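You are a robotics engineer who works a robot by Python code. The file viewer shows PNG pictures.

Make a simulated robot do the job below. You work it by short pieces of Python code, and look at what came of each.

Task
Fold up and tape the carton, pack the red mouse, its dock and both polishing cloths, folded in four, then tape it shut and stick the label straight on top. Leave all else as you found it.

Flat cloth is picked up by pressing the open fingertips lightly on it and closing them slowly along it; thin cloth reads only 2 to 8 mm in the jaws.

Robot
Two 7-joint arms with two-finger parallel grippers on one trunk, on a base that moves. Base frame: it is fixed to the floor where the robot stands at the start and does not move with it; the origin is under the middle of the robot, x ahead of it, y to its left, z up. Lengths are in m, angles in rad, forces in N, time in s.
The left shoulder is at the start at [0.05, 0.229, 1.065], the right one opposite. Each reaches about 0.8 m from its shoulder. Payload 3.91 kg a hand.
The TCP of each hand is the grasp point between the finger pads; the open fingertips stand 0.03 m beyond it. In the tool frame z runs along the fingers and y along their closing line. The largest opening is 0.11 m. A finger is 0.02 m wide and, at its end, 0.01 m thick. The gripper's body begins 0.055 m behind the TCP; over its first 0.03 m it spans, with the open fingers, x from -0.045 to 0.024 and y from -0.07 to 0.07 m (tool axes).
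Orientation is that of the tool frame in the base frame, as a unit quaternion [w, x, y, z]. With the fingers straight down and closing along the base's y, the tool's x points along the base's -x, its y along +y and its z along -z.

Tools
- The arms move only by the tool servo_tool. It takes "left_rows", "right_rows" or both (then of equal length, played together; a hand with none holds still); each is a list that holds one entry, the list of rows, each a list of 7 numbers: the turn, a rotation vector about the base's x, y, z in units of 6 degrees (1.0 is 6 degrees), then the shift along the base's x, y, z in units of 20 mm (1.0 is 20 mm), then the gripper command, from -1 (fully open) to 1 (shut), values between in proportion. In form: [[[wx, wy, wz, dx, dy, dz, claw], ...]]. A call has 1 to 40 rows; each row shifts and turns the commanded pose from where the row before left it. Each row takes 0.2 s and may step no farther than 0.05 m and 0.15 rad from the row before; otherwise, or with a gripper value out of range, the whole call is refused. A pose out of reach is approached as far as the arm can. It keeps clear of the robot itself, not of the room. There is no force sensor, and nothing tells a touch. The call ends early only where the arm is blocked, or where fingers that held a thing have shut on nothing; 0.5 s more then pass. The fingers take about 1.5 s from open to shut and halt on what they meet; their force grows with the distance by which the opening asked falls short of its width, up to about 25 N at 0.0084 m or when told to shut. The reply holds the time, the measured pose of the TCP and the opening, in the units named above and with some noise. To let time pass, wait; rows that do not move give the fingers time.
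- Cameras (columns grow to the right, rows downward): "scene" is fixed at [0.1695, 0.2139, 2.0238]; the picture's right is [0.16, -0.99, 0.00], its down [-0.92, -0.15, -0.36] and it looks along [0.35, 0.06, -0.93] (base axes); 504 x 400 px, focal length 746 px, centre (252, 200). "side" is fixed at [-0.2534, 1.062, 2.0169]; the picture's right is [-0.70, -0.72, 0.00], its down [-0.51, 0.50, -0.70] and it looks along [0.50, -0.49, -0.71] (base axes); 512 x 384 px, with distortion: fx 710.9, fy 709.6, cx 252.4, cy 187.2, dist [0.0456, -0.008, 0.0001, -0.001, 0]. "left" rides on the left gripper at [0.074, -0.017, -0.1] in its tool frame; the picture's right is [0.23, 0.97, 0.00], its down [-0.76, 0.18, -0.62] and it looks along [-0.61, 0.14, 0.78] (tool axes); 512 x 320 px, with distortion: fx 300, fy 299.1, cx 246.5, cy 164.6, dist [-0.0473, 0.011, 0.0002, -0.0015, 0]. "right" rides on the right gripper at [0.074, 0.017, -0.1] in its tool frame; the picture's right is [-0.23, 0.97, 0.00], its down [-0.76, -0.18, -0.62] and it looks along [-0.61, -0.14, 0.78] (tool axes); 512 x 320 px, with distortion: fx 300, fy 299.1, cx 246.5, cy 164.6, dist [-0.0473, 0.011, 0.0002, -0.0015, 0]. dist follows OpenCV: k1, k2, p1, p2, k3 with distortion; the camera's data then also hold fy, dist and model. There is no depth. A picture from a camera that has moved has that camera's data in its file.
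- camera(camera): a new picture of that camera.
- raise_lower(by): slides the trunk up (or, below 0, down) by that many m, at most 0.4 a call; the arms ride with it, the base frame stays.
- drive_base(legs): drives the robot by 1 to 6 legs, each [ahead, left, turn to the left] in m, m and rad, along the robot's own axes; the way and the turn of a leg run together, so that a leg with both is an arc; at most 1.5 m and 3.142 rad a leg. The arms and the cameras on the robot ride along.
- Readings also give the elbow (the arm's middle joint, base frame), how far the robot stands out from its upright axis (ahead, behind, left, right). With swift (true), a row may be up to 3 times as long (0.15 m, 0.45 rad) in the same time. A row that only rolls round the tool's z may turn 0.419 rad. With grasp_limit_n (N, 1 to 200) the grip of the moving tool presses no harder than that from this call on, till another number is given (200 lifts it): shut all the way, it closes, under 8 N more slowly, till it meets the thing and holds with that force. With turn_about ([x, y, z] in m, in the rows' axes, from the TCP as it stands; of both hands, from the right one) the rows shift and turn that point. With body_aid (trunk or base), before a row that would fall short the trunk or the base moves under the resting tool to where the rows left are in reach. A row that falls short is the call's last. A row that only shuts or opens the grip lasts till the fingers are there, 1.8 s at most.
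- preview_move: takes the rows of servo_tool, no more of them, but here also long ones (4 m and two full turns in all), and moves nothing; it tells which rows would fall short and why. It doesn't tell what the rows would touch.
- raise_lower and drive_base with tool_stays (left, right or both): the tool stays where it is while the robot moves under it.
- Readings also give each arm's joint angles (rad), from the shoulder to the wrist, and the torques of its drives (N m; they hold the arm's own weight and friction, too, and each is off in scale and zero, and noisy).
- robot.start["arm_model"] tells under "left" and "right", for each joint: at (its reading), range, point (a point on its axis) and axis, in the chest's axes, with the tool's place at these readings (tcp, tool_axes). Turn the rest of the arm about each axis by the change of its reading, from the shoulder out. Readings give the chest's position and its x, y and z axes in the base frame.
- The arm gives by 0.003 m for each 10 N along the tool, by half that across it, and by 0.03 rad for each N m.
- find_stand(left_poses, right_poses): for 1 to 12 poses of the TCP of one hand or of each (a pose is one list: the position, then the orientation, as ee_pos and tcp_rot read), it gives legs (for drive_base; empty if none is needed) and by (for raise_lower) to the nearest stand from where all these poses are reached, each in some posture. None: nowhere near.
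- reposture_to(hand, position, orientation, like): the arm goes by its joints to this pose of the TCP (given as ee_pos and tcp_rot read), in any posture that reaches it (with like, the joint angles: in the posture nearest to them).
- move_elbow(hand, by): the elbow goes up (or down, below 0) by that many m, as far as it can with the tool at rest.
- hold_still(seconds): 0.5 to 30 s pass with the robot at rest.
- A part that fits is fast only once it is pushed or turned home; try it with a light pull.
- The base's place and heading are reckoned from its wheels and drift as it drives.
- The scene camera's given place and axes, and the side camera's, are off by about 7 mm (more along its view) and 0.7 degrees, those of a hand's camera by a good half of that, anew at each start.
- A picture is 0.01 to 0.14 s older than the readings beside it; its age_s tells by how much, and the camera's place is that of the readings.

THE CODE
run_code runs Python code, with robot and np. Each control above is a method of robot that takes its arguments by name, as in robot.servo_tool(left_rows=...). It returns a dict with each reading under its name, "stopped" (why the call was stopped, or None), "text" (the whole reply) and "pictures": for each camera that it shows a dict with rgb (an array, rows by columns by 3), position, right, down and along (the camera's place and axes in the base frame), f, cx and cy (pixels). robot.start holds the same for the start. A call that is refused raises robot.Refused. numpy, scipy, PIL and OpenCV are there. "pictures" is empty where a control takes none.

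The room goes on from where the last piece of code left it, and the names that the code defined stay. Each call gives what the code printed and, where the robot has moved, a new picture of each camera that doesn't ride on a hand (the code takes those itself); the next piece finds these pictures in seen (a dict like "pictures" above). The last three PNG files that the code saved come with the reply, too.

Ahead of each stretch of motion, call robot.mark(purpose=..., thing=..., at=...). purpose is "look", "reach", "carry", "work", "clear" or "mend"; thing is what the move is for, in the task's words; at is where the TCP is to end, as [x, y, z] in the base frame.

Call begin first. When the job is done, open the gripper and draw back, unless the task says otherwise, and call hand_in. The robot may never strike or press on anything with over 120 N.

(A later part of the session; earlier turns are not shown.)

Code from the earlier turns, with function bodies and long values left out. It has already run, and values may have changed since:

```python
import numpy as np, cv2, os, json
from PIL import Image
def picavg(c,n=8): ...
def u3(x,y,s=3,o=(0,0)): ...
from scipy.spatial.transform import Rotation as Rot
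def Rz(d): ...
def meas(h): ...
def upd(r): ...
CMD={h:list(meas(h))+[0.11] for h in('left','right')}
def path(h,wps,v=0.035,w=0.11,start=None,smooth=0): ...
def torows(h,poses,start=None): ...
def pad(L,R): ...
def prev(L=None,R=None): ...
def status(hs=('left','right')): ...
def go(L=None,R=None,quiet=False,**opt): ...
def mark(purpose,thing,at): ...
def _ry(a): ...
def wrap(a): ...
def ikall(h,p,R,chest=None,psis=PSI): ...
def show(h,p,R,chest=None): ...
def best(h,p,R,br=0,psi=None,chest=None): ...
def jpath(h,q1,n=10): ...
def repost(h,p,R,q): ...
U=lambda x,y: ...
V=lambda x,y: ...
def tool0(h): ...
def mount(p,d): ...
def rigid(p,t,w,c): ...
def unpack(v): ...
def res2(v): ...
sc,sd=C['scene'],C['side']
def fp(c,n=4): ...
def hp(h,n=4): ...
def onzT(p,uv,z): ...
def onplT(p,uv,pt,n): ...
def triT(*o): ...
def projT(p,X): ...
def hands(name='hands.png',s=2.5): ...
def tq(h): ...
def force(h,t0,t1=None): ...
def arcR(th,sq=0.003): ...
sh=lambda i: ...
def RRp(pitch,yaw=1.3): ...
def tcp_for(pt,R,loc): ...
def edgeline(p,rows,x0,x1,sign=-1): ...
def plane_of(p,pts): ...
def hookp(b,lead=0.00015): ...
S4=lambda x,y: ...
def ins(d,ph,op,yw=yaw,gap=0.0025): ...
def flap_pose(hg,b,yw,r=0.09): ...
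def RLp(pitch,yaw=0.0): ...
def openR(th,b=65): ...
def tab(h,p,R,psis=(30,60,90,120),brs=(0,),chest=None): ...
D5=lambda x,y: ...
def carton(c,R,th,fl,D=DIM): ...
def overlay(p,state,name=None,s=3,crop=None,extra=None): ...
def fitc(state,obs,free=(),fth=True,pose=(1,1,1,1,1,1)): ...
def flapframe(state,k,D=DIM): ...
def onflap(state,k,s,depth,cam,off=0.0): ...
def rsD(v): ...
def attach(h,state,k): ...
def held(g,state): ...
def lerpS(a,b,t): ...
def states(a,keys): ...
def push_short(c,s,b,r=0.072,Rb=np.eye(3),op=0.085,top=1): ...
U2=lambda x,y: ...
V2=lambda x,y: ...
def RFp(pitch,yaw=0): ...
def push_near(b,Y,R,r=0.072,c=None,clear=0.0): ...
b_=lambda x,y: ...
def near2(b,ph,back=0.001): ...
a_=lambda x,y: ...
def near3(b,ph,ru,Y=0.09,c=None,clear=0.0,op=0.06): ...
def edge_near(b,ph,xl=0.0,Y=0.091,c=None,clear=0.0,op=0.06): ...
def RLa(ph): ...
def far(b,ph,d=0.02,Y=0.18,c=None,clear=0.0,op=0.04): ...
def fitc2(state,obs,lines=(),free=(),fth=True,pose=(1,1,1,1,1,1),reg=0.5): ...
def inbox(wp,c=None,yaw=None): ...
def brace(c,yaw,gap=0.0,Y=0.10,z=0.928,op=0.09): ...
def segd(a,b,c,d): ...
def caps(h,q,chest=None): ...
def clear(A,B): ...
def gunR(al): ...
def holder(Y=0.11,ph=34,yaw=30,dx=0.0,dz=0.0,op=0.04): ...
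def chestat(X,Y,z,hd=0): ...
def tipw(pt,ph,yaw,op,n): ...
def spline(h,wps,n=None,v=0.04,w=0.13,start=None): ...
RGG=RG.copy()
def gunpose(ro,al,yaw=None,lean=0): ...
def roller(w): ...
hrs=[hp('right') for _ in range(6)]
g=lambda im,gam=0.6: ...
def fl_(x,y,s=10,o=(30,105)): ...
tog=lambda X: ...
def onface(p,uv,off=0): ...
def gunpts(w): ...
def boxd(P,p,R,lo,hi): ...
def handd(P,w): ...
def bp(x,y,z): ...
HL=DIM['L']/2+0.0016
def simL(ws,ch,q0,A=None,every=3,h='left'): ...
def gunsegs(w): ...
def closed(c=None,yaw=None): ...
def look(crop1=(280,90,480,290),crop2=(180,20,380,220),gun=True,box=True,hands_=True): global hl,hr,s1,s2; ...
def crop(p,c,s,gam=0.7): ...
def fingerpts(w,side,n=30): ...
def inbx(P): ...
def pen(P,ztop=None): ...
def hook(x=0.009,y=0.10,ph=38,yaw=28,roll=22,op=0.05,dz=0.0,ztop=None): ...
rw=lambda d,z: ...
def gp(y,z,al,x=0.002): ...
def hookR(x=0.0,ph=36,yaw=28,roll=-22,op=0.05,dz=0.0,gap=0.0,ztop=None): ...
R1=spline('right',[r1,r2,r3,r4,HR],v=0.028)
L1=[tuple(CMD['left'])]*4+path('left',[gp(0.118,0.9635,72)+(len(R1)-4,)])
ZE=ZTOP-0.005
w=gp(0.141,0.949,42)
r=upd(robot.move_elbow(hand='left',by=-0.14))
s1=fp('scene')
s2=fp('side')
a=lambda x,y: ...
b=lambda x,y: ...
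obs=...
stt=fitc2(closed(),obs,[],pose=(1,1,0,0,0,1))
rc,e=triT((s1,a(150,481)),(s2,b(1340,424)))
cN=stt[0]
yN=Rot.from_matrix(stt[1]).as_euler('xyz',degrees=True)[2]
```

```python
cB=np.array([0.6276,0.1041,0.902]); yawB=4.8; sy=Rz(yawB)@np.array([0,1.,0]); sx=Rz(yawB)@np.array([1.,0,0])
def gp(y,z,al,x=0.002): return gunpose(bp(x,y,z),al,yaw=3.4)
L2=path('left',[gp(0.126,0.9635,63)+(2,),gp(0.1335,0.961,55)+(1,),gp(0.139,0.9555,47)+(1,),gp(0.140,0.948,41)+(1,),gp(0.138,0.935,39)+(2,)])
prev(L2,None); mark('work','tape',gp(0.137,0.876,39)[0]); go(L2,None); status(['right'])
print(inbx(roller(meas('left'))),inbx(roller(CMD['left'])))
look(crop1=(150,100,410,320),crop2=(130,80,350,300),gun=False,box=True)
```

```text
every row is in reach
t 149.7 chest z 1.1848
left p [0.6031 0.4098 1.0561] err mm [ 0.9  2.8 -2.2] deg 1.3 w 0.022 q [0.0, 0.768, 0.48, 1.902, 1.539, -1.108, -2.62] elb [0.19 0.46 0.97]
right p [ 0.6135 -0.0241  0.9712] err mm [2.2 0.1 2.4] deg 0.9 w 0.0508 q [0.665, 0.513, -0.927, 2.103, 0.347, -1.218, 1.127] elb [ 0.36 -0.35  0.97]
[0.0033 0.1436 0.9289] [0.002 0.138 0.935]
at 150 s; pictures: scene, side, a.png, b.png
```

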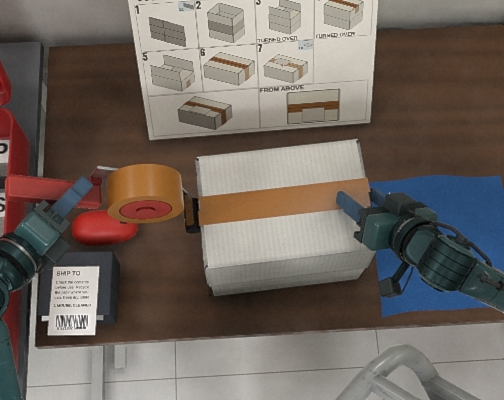

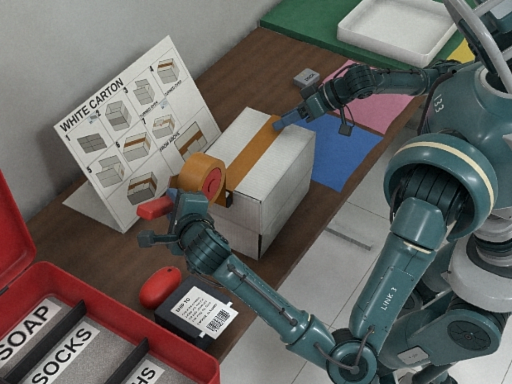

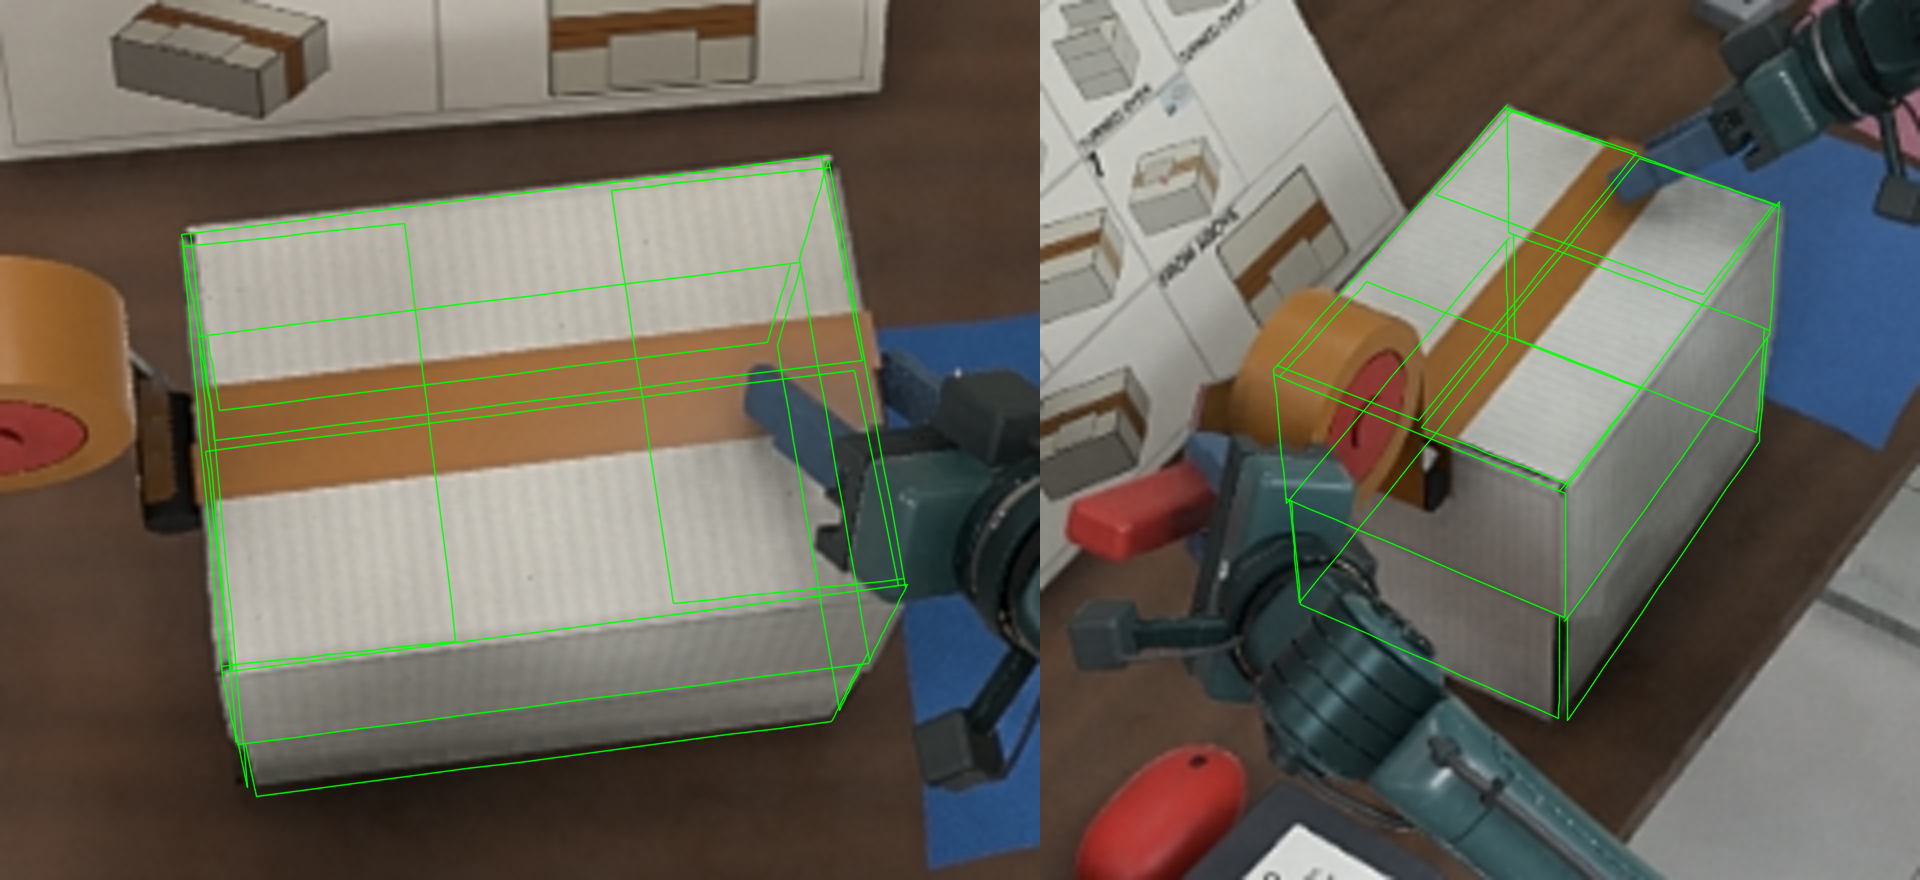

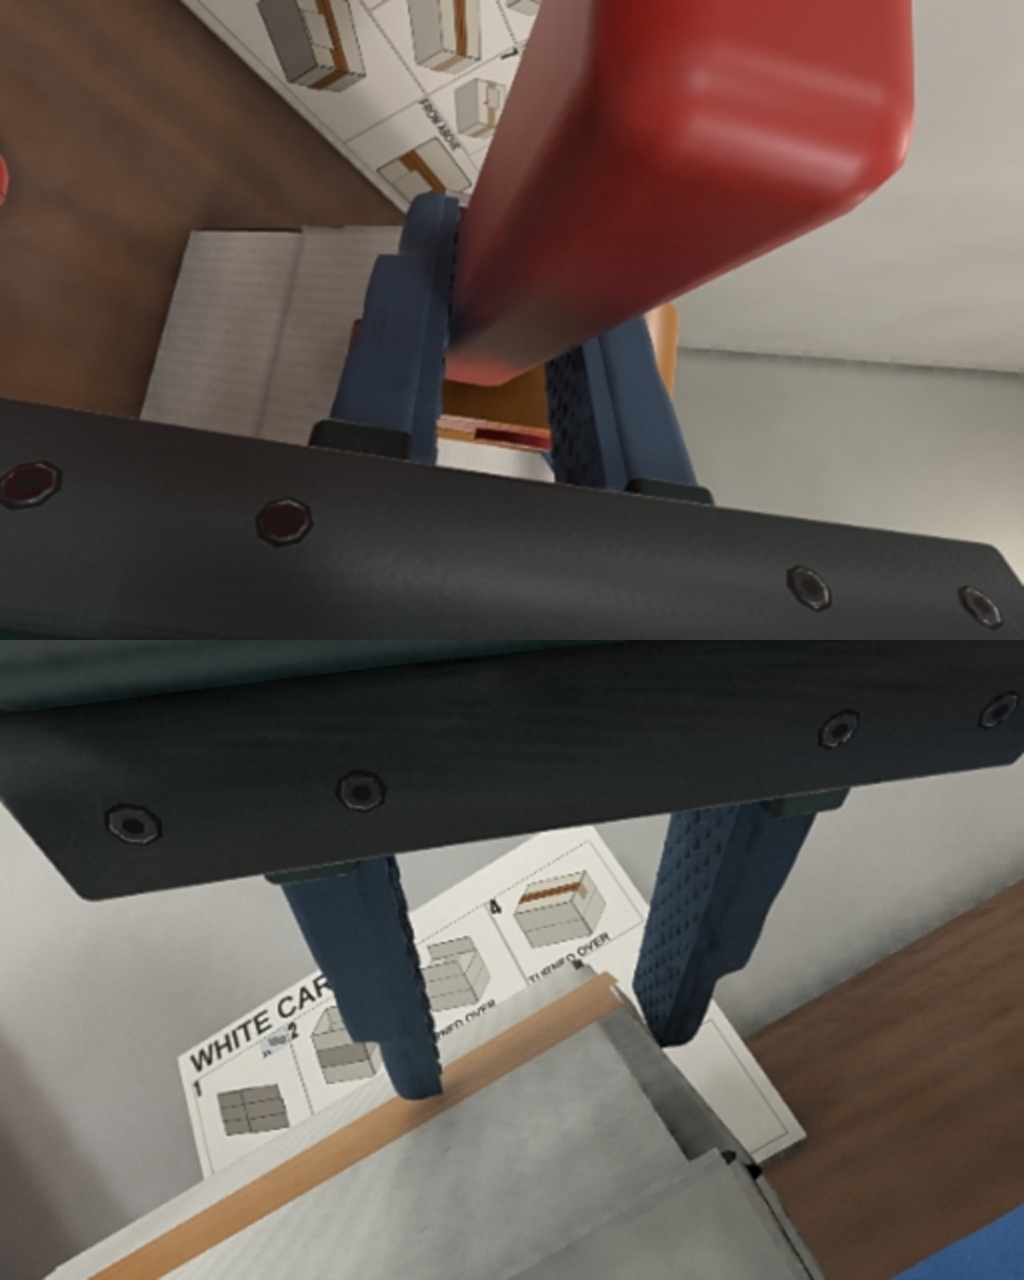

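```python
def gpts(w): return gunpts(w)
for y,z,al in((0.147,0.876,50),(0.147,0.876,58),(0.147,0.876,62),(0.150,0.876,66)):
    w=gp(y,z,al); G=w[1]@RGG.T; bl=inbx(roller(w)+G@[-0.014,0.0245,0]); rc_=inbx(roller(w)+G@[-0.1175,0.041,0])
    print(al,'blade',np.round(bl,4),'roll gap %.4f'%(np.hypot(rc_[1]-0.128,rc_[2]-0.957)-0.055))
L3=path('left',[gp(0.1375,0.909,39)+(3,),gp(0.146,0.897,42)+(2,),gp(0.147,0.876,50)+(2,)])
prev(L3+path('left',[gp(0.146,0.876,61)],start=L3[-1]),None)
go(L3,None); t0=tq('left')
s2=fp('side'); s1=fp('scene'); im1=np.hstack([crop(s1,(150,170,230,250),8),crop(s2,(185,160,265,240),8)])
go(path('left',[gp(0.146,0.876,61)+(3,)]),None); print('F',np.round(force('left',t0),1),inbx(roller(meas('left'))))
s2=fp('side'); s1=fp('scene'); Image.fromarray(np.vstack([im1,np.hstack([crop(s1,(150,170,230,250),8),crop(s2,(185,160,265,240),8)])])).save('a.png')
```

```text
50 blade [0.0018 0.1372 0.9025] roll gap 0.0173
58 blade [0.0017 0.1336 0.9009] roll gap 0.0066
62 blade [0.0016 0.1319 0.8999] roll gap 0.0016
66 blade [0.0016 0.1333 0.8988] roll gap -0.0012
every row is in reach
t 151.5 chest z 1.1849
left p [0.6039 0.3909 1.0277] err mm [ 0.8  1.5 -1. ] deg 0.2 w 0.022 q [-0.038, 0.771, 0.405, 1.97, 1.386, -1.063, -2.641] elb [0.19 0.46 0.97]
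t 152.5 chest z 1.1844
left p [0.6054 0.3597 1.0526] err mm [0.4 3.  0.1] deg 0.5 w 0.022 q [0.054, 0.864, 0.284, 2.108, 1.168, -1.127, -2.464] elb [0.21 0.48 0.99]
F [-5.8  3.3  3.9] [0.0033 0.1504 0.8752]
at 152 s; pictures: scene, side, a.png
```

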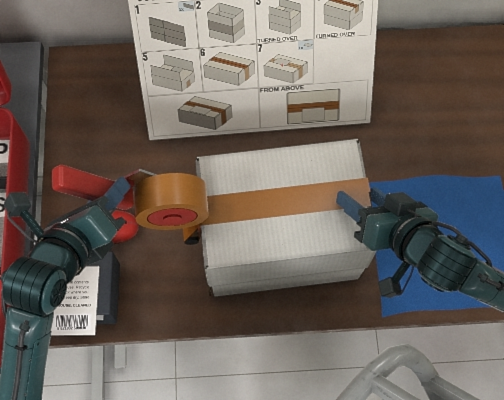

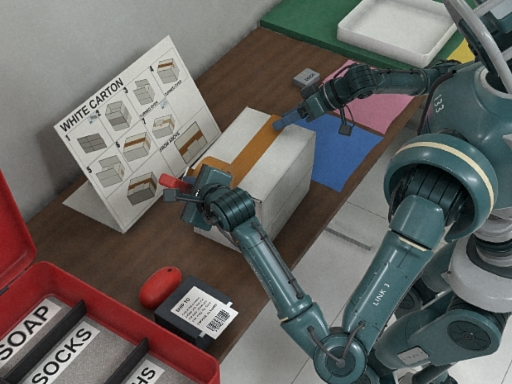

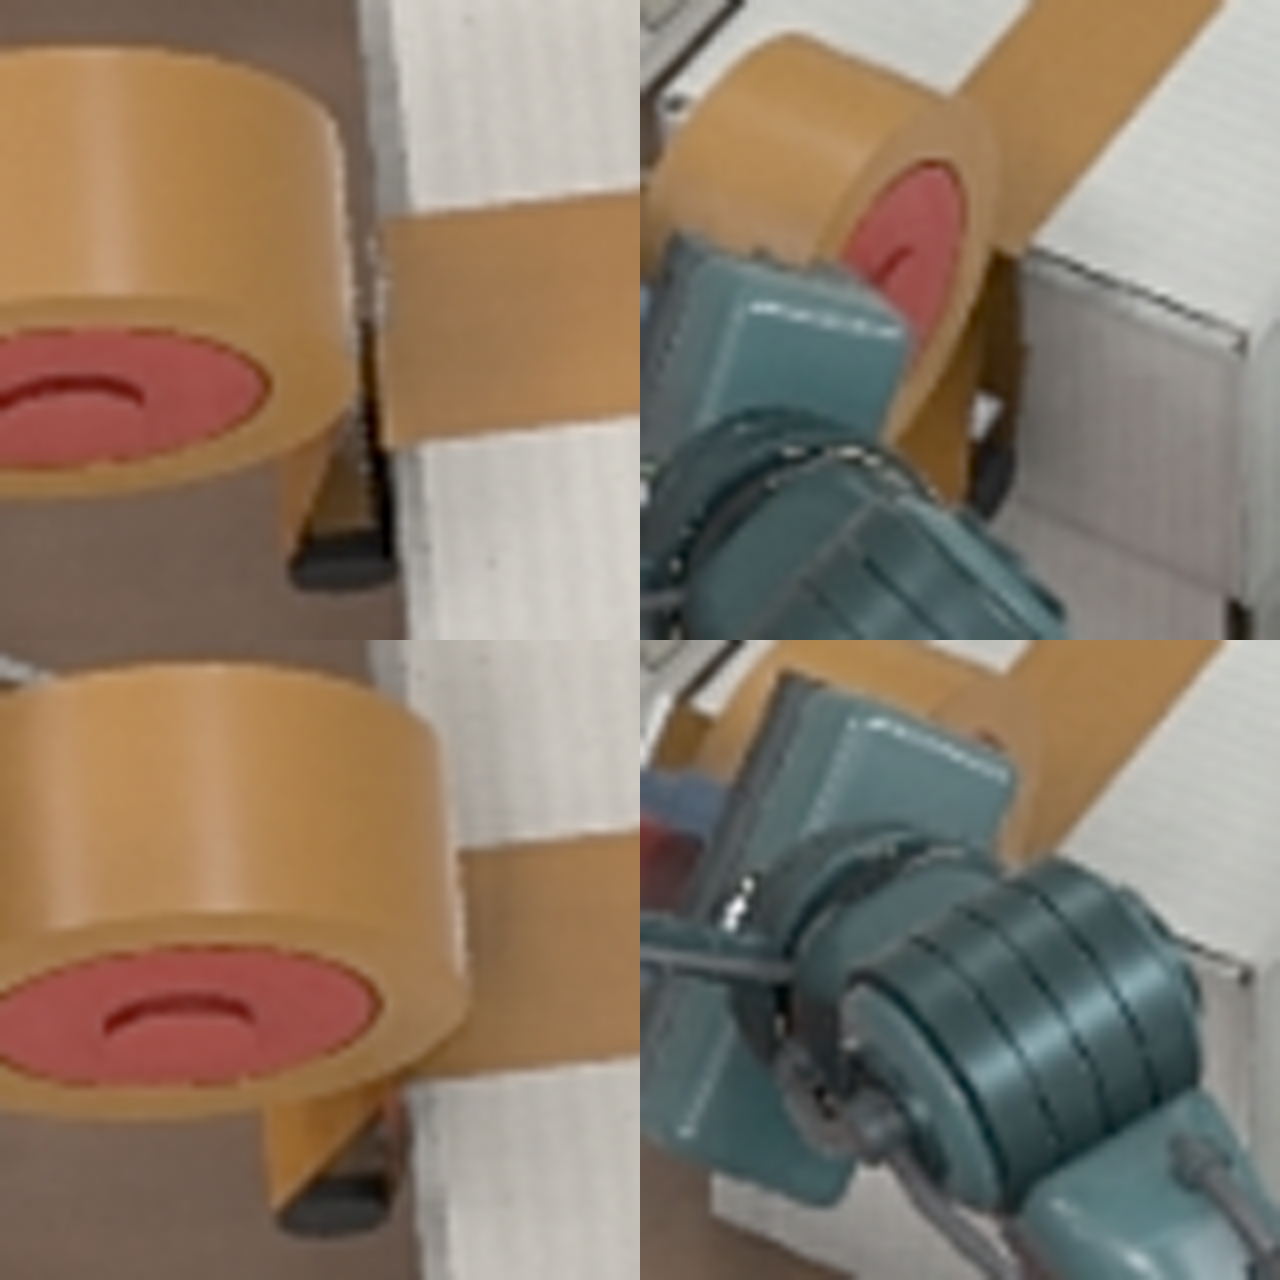

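```python
go(path('left',[gp(0.166,0.874,58)+(3,)]),None)
s2=fp('side'); s1=fp('scene'); s1['rgb']=picavg('scene',8)['rgb']; s2['rgb']=picavg('side',8)['rgb']
Image.fromarray(np.hstack([crop(s1,(150,170,230,250),9),crop(s2,(185,160,265,240),9)])).save('a.png')
```

```text
t 154.3 chest z 1.1844
left p [0.6032 0.3862 1.0445] err mm [ 0.4  0.5 -0.1] deg 0.2 w 0.022 q [-0.007, 0.843, 0.375, 2.035, 1.288, -1.105, -2.58] elb [0.19 0.48 0.98]
at 154 s; pictures: scene, side, a.png
```

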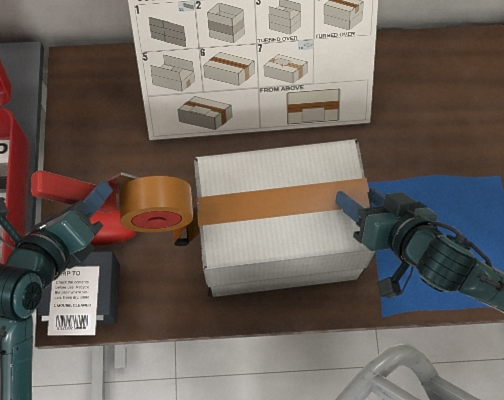

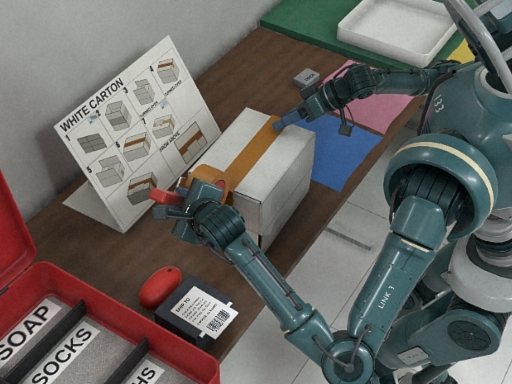

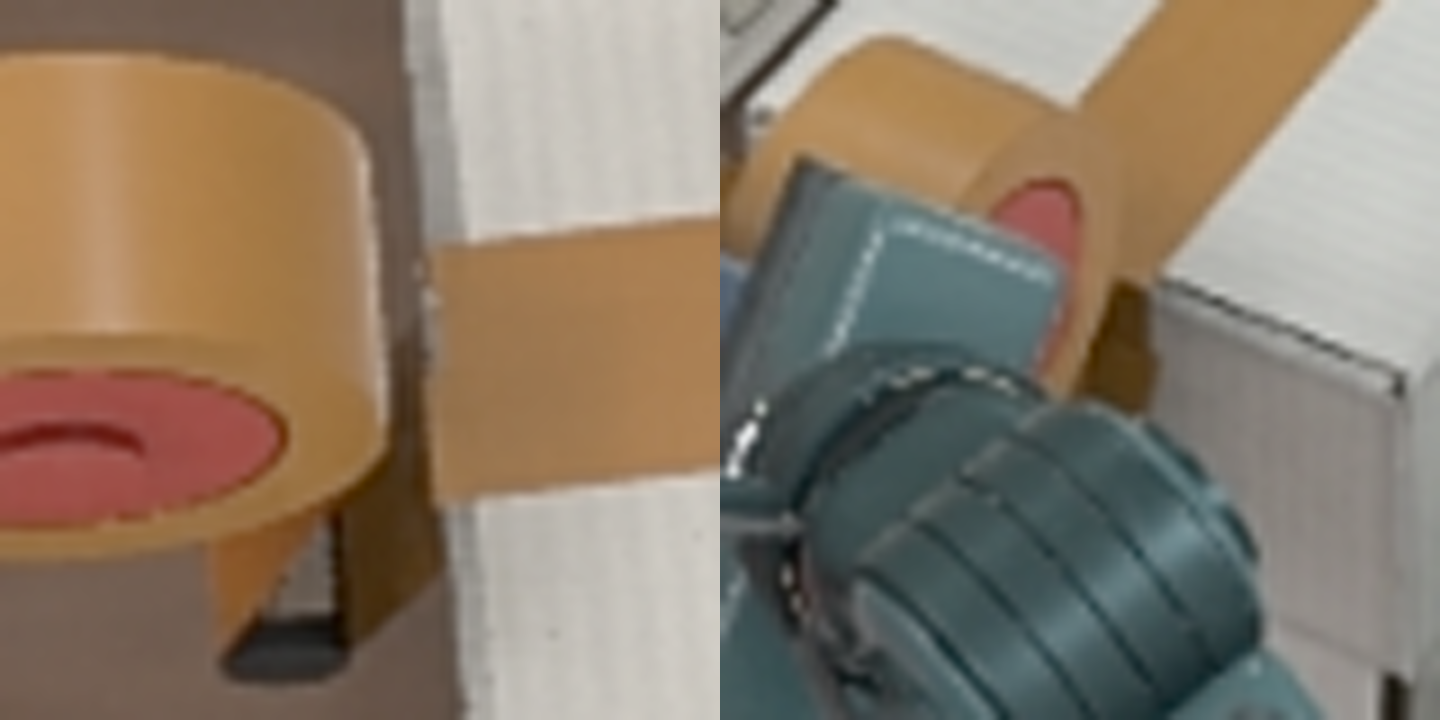

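```python
a=lambda x,y:u3(x,y,9,(150,170)); b=lambda x,y:u3(x-720,y,9,(185,160))
wallp=bp(0,HL,0.9)
for k,uv in(('top',b(1156,280)),('kink',b(1158,358)),('low',b(1147,412))): print(k,inbx(onplT(s2,uv,wallp,sy)),inbx(onplT(s2,uv,bp(-0.0225,0,0.9),sx)))
for k,uv in(('top',a(443,503)),('S',a(442,572)),('roller',a(352,650)),('face',a(285,658))): print(k,inbx(onplT(s1,uv,bp(-0.0225,0,0.9),sx)))
print(inbx(roller(meas('left'))))
def bite(S,y,z,al):
    t=np.radians(al); gx=np.array([-np.cos(t),-np.sin(t)]); gy=np.array([-np.sin(t),np.cos(t)]); C=np.array([y,z])
    B=C-0.014*gx+0.0245*gy; Rc=C-0.1175*gx+0.041*gy
    gap=np.hypot(max(Rc[0]-0.131,0),max(Rc[1]-0.958,0))-0.056
    d=np.array(S)-B; ang_=np.degrees(np.arctan2(-d[0],d[1]))   # span from the vertical, towards the wall
    return al-54-ang_,gap,B[0]-HL,np.linalg.norm(d)
for S in((HL,0.925),(HL,0.912)):
  for ln in(0.006,0.012,0.02,0.028):
    bst=max((bite(S,y,z,al)+(y,z,al) for y in np.arange(0.144,0.2,0.002) for z in np.arange(0.86,0.93,0.002) for al in range(50,130,2) if (lambda r:r[1]>0.001 and r[2]>0.0005 and abs(r[3]-ln)<0.002 )(bite(S,y,z,al))),default=None)
    print(S,ln,np.round(bst,3))
```

```text
top [-0.0241  0.1323  0.9545] [-0.0225  0.1297  0.9515]
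kink [-0.0239  0.1323  0.9281] [-0.0225  0.13    0.9253]
low [-0.0203  0.1323  0.9077] [-0.0225  0.1359  0.9121]
top [-0.0225  0.1346  0.9527]
S [-0.0225  0.1372  0.9174]
roller [-0.0225  0.156   0.8812]
face [-0.0225  0.1681  0.8814]
[0.0027 0.1662 0.874 ]
(0.1323, 0.925) 0.006 [ 44.22    0.002   0.001   0.005   0.16    0.912 104.   ]
(0.1323, 0.925) 0.012 [34.497  0.002  0.001  0.012  0.158  0.9   92.   ]
(0.1323, 0.925) 0.02 [ 8.824  0.002  0.001  0.018  0.15   0.884 66.   ]
(0.1323, 0.925) 0.028 [-0.517  0.002  0.001  0.028  0.146  0.872 56.   ]
(0.1323, 0.912) 0.006 [ 2.043  0.003  0.001  0.006  0.148  0.882 62.   ]
(0.1323, 0.912) 0.012 [-3.478  0.003  0.001  0.013  0.146  0.874 56.   ]
(0.1323, 0.912) 0.02 [-4.65   0.002  0.001  0.022  0.144  0.864 52.   ]
(0.1323, 0.912) 0.028 [-8.64   0.002  0.003  0.026  0.146  0.86  52.   ]
at 154 s; pictures: none, as the robot has not moved
```

```python
S_=(HL,0.927)
seqc=[(0.158,0.886,70),(0.156,0.896,84),(0.1555,0.899,90)]
for y,z,al in seqc+[(0.153,0.892,78),(0.150,0.884,66)]: print(np.round(bite(S_,y,z,al),4))
mark('work','tape',gp(*seqc[-1])[0])
go(path('left',[gp(*s)+(2,) for s in seqc]),None); print(inbx(roller(meas('left')))); status(['right'])
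s2=fp('side'); s1=fp('scene'); hr=hp('right'); hl=hp('left')
Image.fromarray(np.hstack([crop(s1,(150,160,250,260),8),crop(s2,(175,140,275,240),8)])).save('a.png')
Image.fromarray(np.vstack([overlay(hl,None,None,2),overlay(hr,None,None,2)[::-1,::-1]])).save('b.png')
```

```text
[-4.9845  0.0038  0.0075  0.0208]
[26.8549  0.0031  0.0008  0.0145]
[41.3051  0.0025 -0.0013  0.0141]
[25.2504  0.0018 -0.0004  0.0162]
[9.1371 0.002  0.001  0.0203]
t 155.9 chest z 1.1851
left p [0.6103 0.2726 1.1116] err mm [0.3 5.3 6.1] deg 2.1 w 0.0232 q [0.745, 0.892, -0.4, 2.281, 0.737, -1.614, -2.22] elb [0.33 0.48 1.05]
[0.0067 0.1669 0.9051]
right p [ 0.6131 -0.0259  0.9713] err mm [ 1.7 -1.6  2.5] deg 1.3 w 0.0513 q [0.665, 0.515, -0.927, 2.105, 0.342, -1.225, 1.129] elb [ 0.36 -0.35  0.97]
at 156 s; pictures: scene, side, a.png, b.png
```

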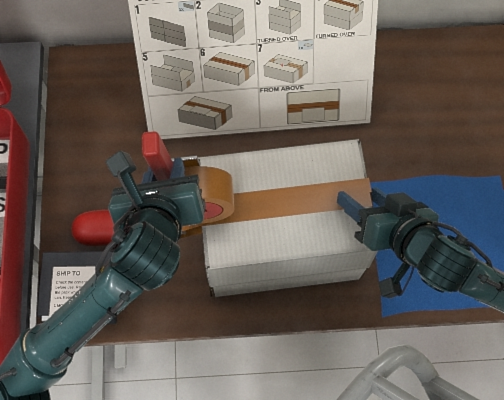

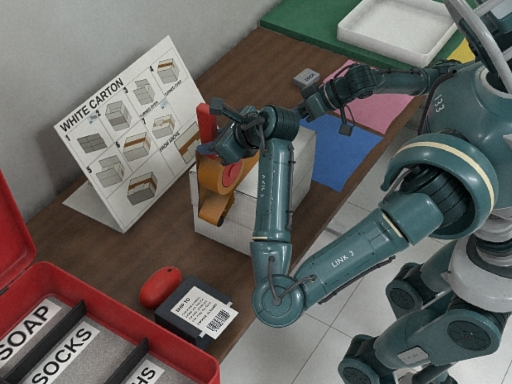

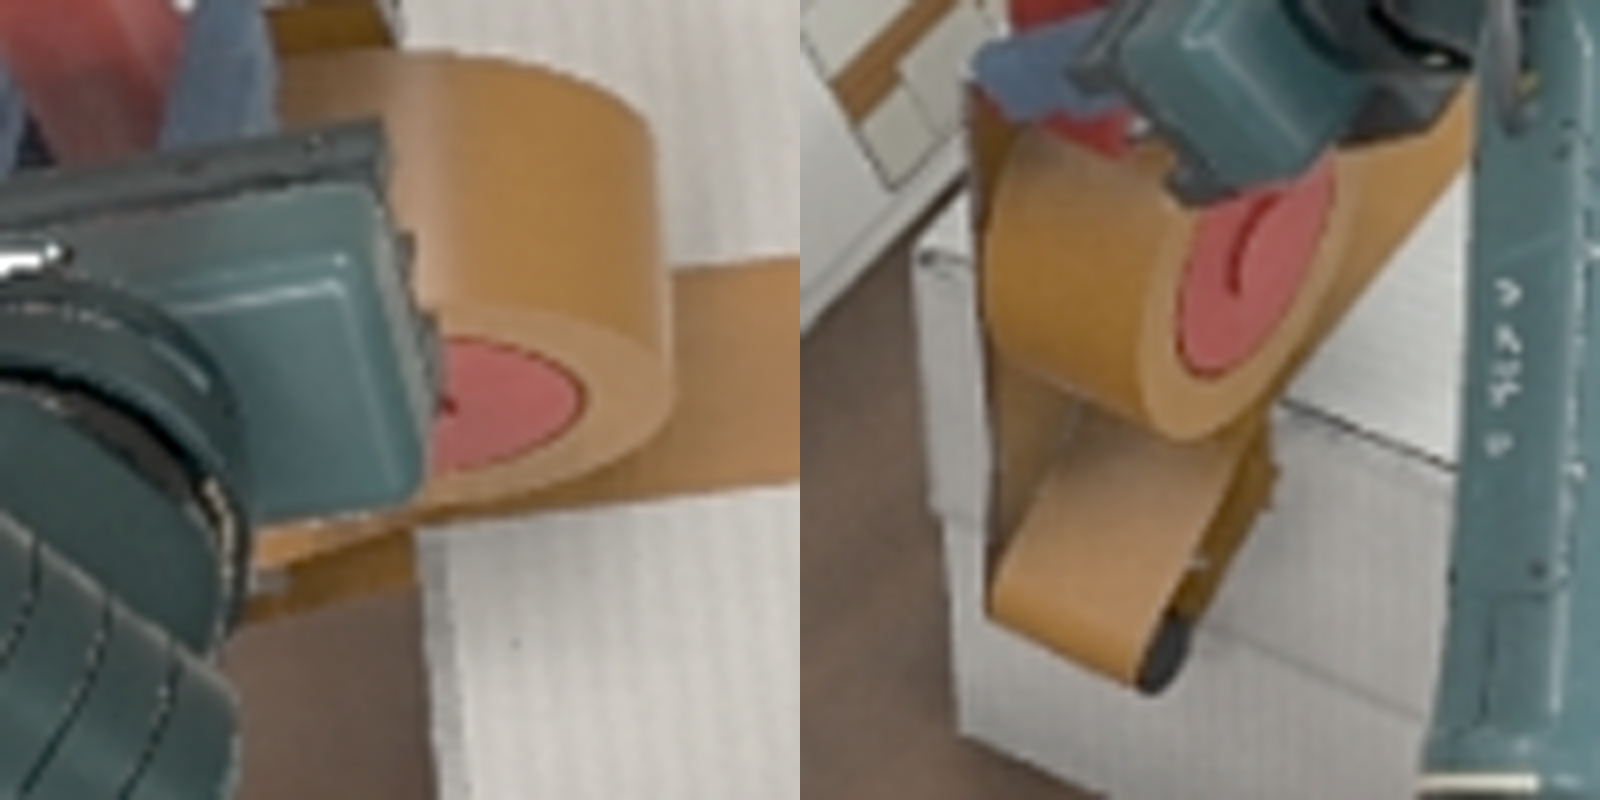

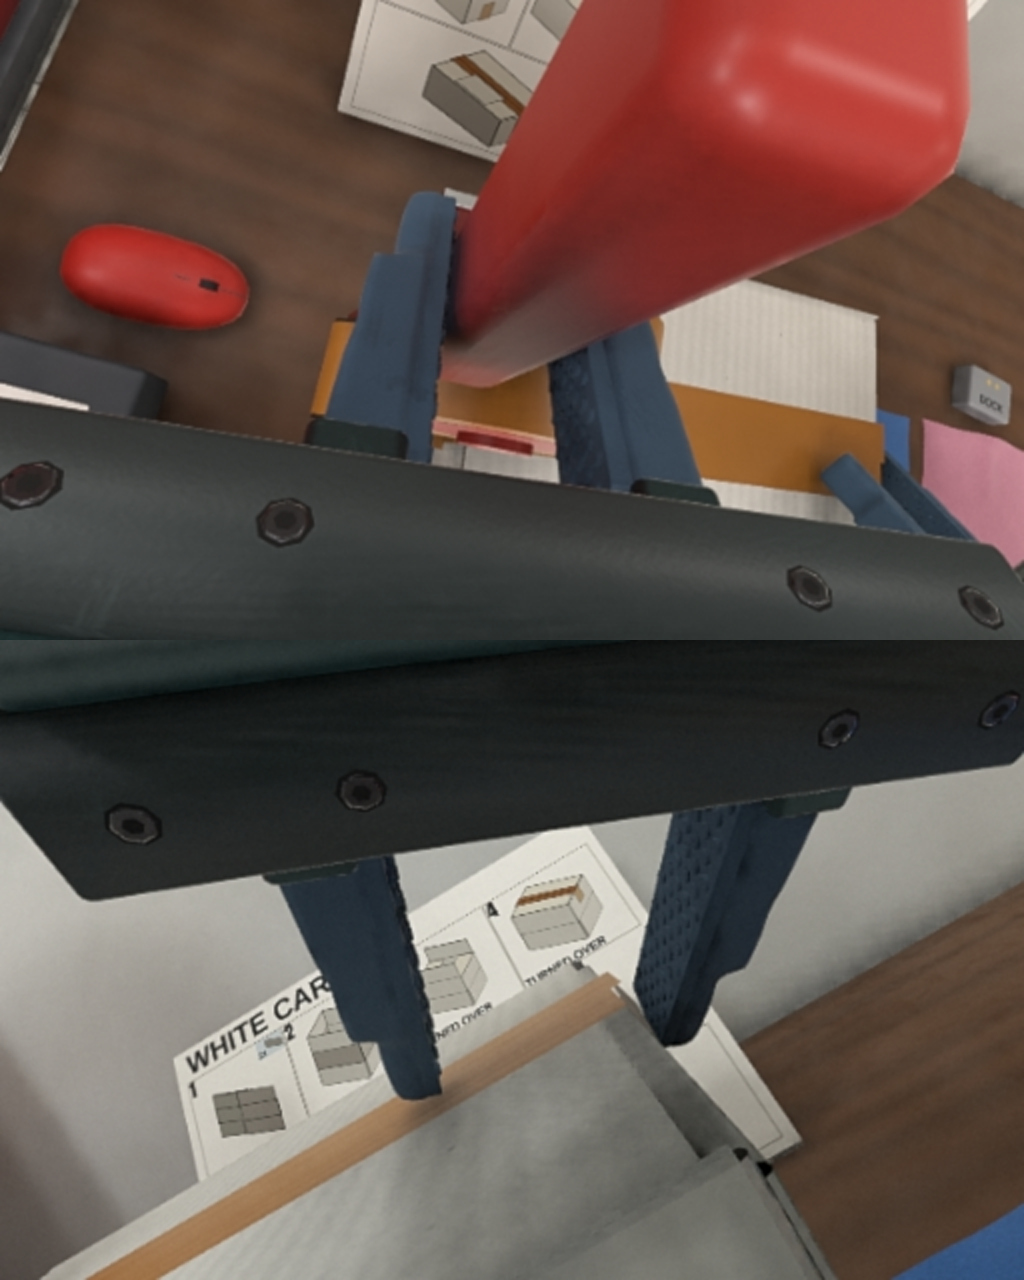

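```python
s2c=s2; hlc=hl; wc=meas('left')
mark('mend','tape',gp(0.162,0.893,68)[0])
go(path('left',[gp(0.162,0.893,68)+(3,)]),None); print(inbx(roller(meas('left'))))
rc=np.array([0.6261,0.2633,0.9959])
for k,xy in(('plate a',(905,430)),('plate b',(882,150)),('plate a2',(872,430)),('plate b2',(842,155))):
    print(k,[np.round(onface(hrs[0],fl_(*xy),off)-tog(rc),4) for off in(-0.052,-0.056)])
# plate outline as it lay on the table
a=lambda x,y:u3(x,y,6,(30,15))
for k,xy in(('rear+',(330,714)),('rear-',(500,678)),('front-',(478,245)),('rear+ up',(318,652))): print(k,np.round(onzT(sc,a(*xy),0.764)-[1.047,0.421,0.764],4))
s2=fp('side'); s1=fp('scene'); hl=hp('left')
Image.fromarray(np.hstack([crop(s1,(150,160,250,260),8),crop(s2,(175,140,275,240),8)])).save('a.png'); overlay(hl,None,'b.png',2);
```

```text
t 156.9 chest z 1.1853
left p [0.6059 0.3517 1.0813] err mm [0.9 1.3 0. ] deg 0.3 w 0.022 q [0.148, 1.009, 0.19, 2.149, 1.148, -1.152, -2.365] elb [0.22 0.51 1.03]
[0.0026 0.1624 0.8934]
plate a [array([-0.0169,  0.0229, -0.052 ]), array([-0.0199,  0.0194, -0.056 ])]
plate b [array([-0.037 ,  0.0362, -0.052 ]), array([-0.0404,  0.033 , -0.056 ])]
plate a2 [array([-0.0194,  0.0199, -0.052 ]), array([-0.0225,  0.0164, -0.056 ])]
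plate b2 [array([-0.0399,  0.0323, -0.052 ]), array([-0.0434,  0.0291, -0.056 ])]
rear+ [-0.1909  0.0384  0.    ]
rear- [-0.1808 -0.015   0.    ]
front- [-0.0208 -0.0046  0.    ]
rear+ up [-0.1687  0.0429  0.    ]
at 157 s; pictures: scene, side, a.png, b.png
```

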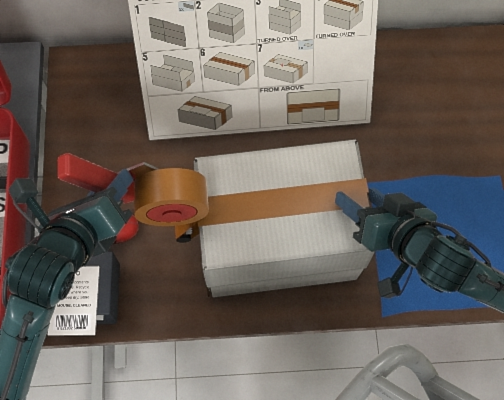

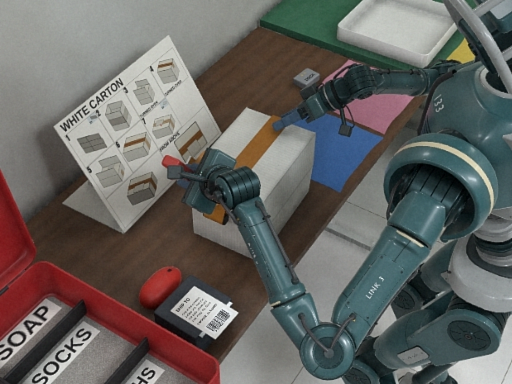

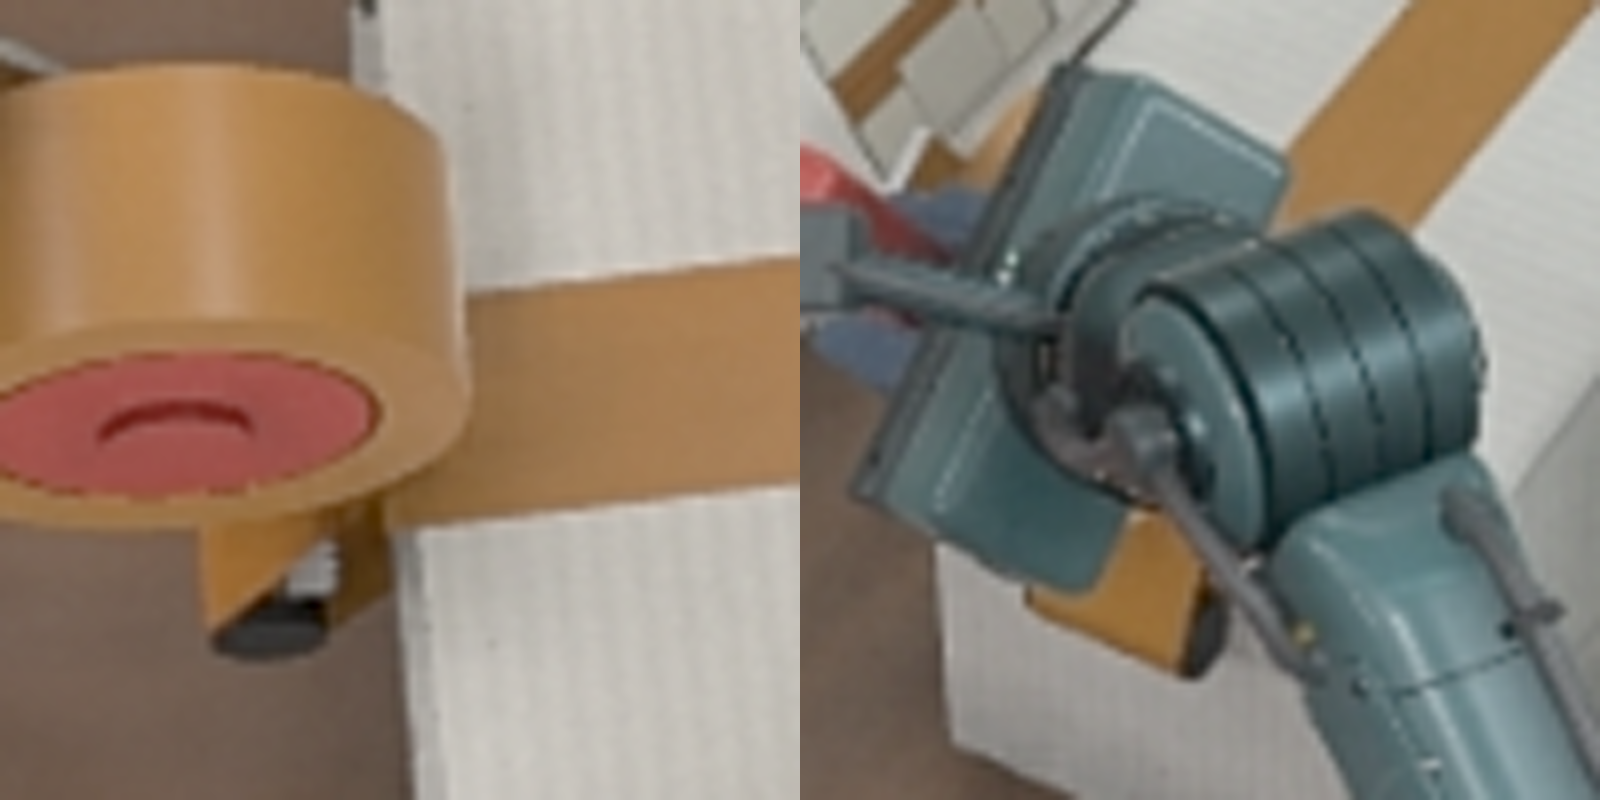

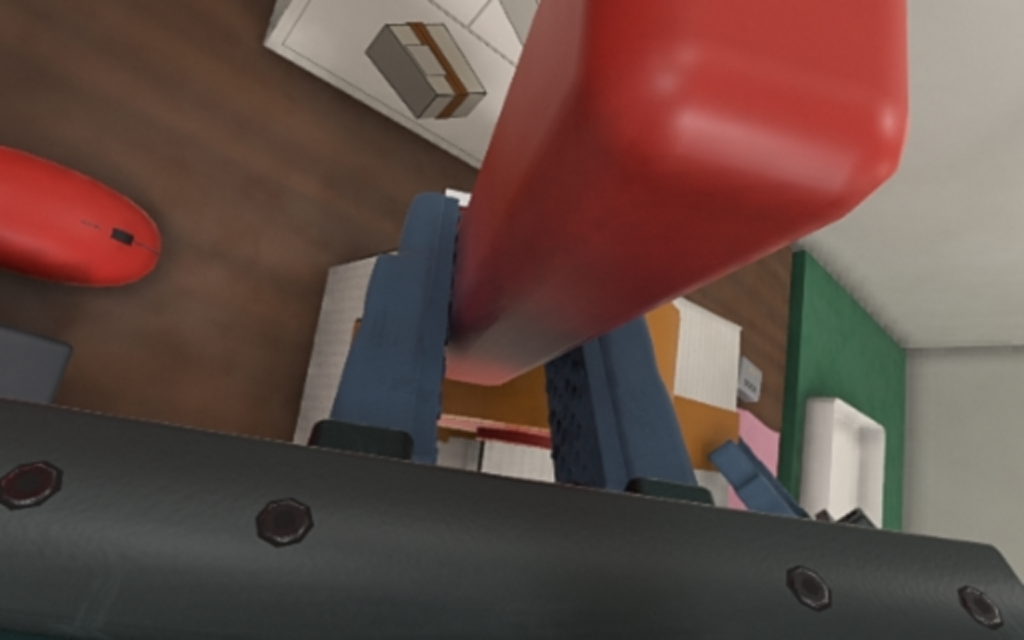

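```python
mark('work','tape',gp(0.138,0.872,56)[0])
L3=path('left',[gp(0.152,0.918,48)+(3,),gp(0.137,0.930,41)+(2,),gp(0.136,0.903,41)+(3,)])
go(L3,None); print(inbx(roller(meas('left'))))
s2=fp('side'); im1=crop(s2,(175,150,275,250),8)
go(path('left',[gp(0.146,0.889,47)+(2,),gp(0.145,0.877,53)+(1,),gp(0.138,0.876,54)+(2,),gp(0.138,0.869,56.5)+(3,)]),None); print(inbx(roller(meas('left'))))
s2=fp('side'); s1=fp('scene'); Image.fromarray(np.hstack([im1,crop(s1,(150,160,250,260),8)])).save('a.png')
```

```text
t 158.9 chest z 1.1853
left p [0.6034 0.404  1.0324] err mm [0.7 3.4 0.3] deg 1.1 w 0.022 q [-0.049, 0.757, 0.45, 1.906, 1.522, -1.051, -2.67] elb [0.18 0.46 0.97]
[0.0037 0.1417 0.9004]
t 160.7 chest z 1.1854
left p [0.6049 0.3678 1.04  ] err mm [0.  5.5 3.5] deg 0.3 w 0.022 q [-0.017, 0.855, 0.318, 2.063, 1.26, -1.037, -2.515] elb [0.19 0.48 0.99]
[0.0036 0.1431 0.8728]
at 161 s; pictures: scene, side, a.png
```

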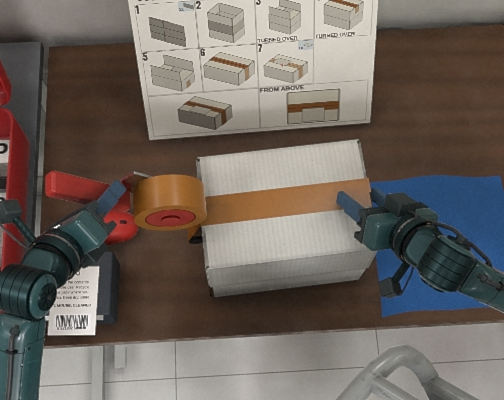

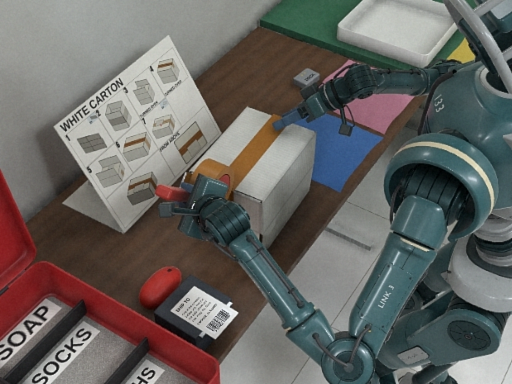

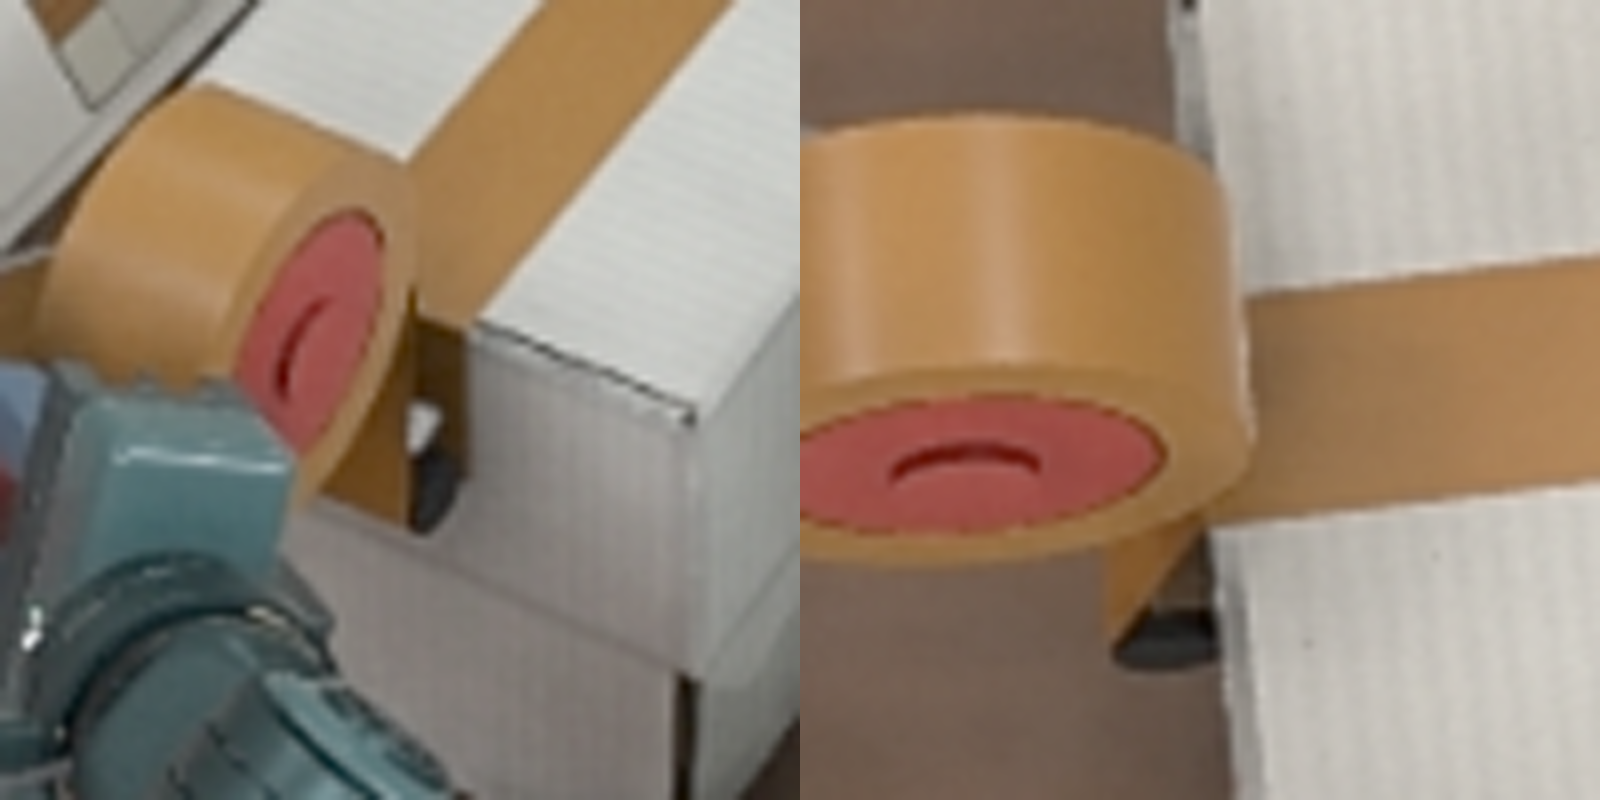

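```python
go(path('left',[gp(0.160,0.874,50)+(3,)]),None)
s2=fp('side'); s1=fp('scene'); s1['rgb']=picavg('scene',8)['rgb']; s2['rgb']=picavg('side',8)['rgb']
Image.fromarray(np.hstack([crop(s1,(150,170,230,250),9),crop(s2,(185,160,265,240),9)])).save('a.png')
```

```text
t 161.7 chest z 1.1853
left p [0.6026 0.4039 1.0265] err mm [ 0.7  1.6 -0.2] deg 0.3 w 0.022 q [-0.07, 0.815, 0.419, 1.939, 1.443, -1.037, -2.679] elb [0.18 0.47 0.98]
at 162 s; pictures: scene, side, a.png
```

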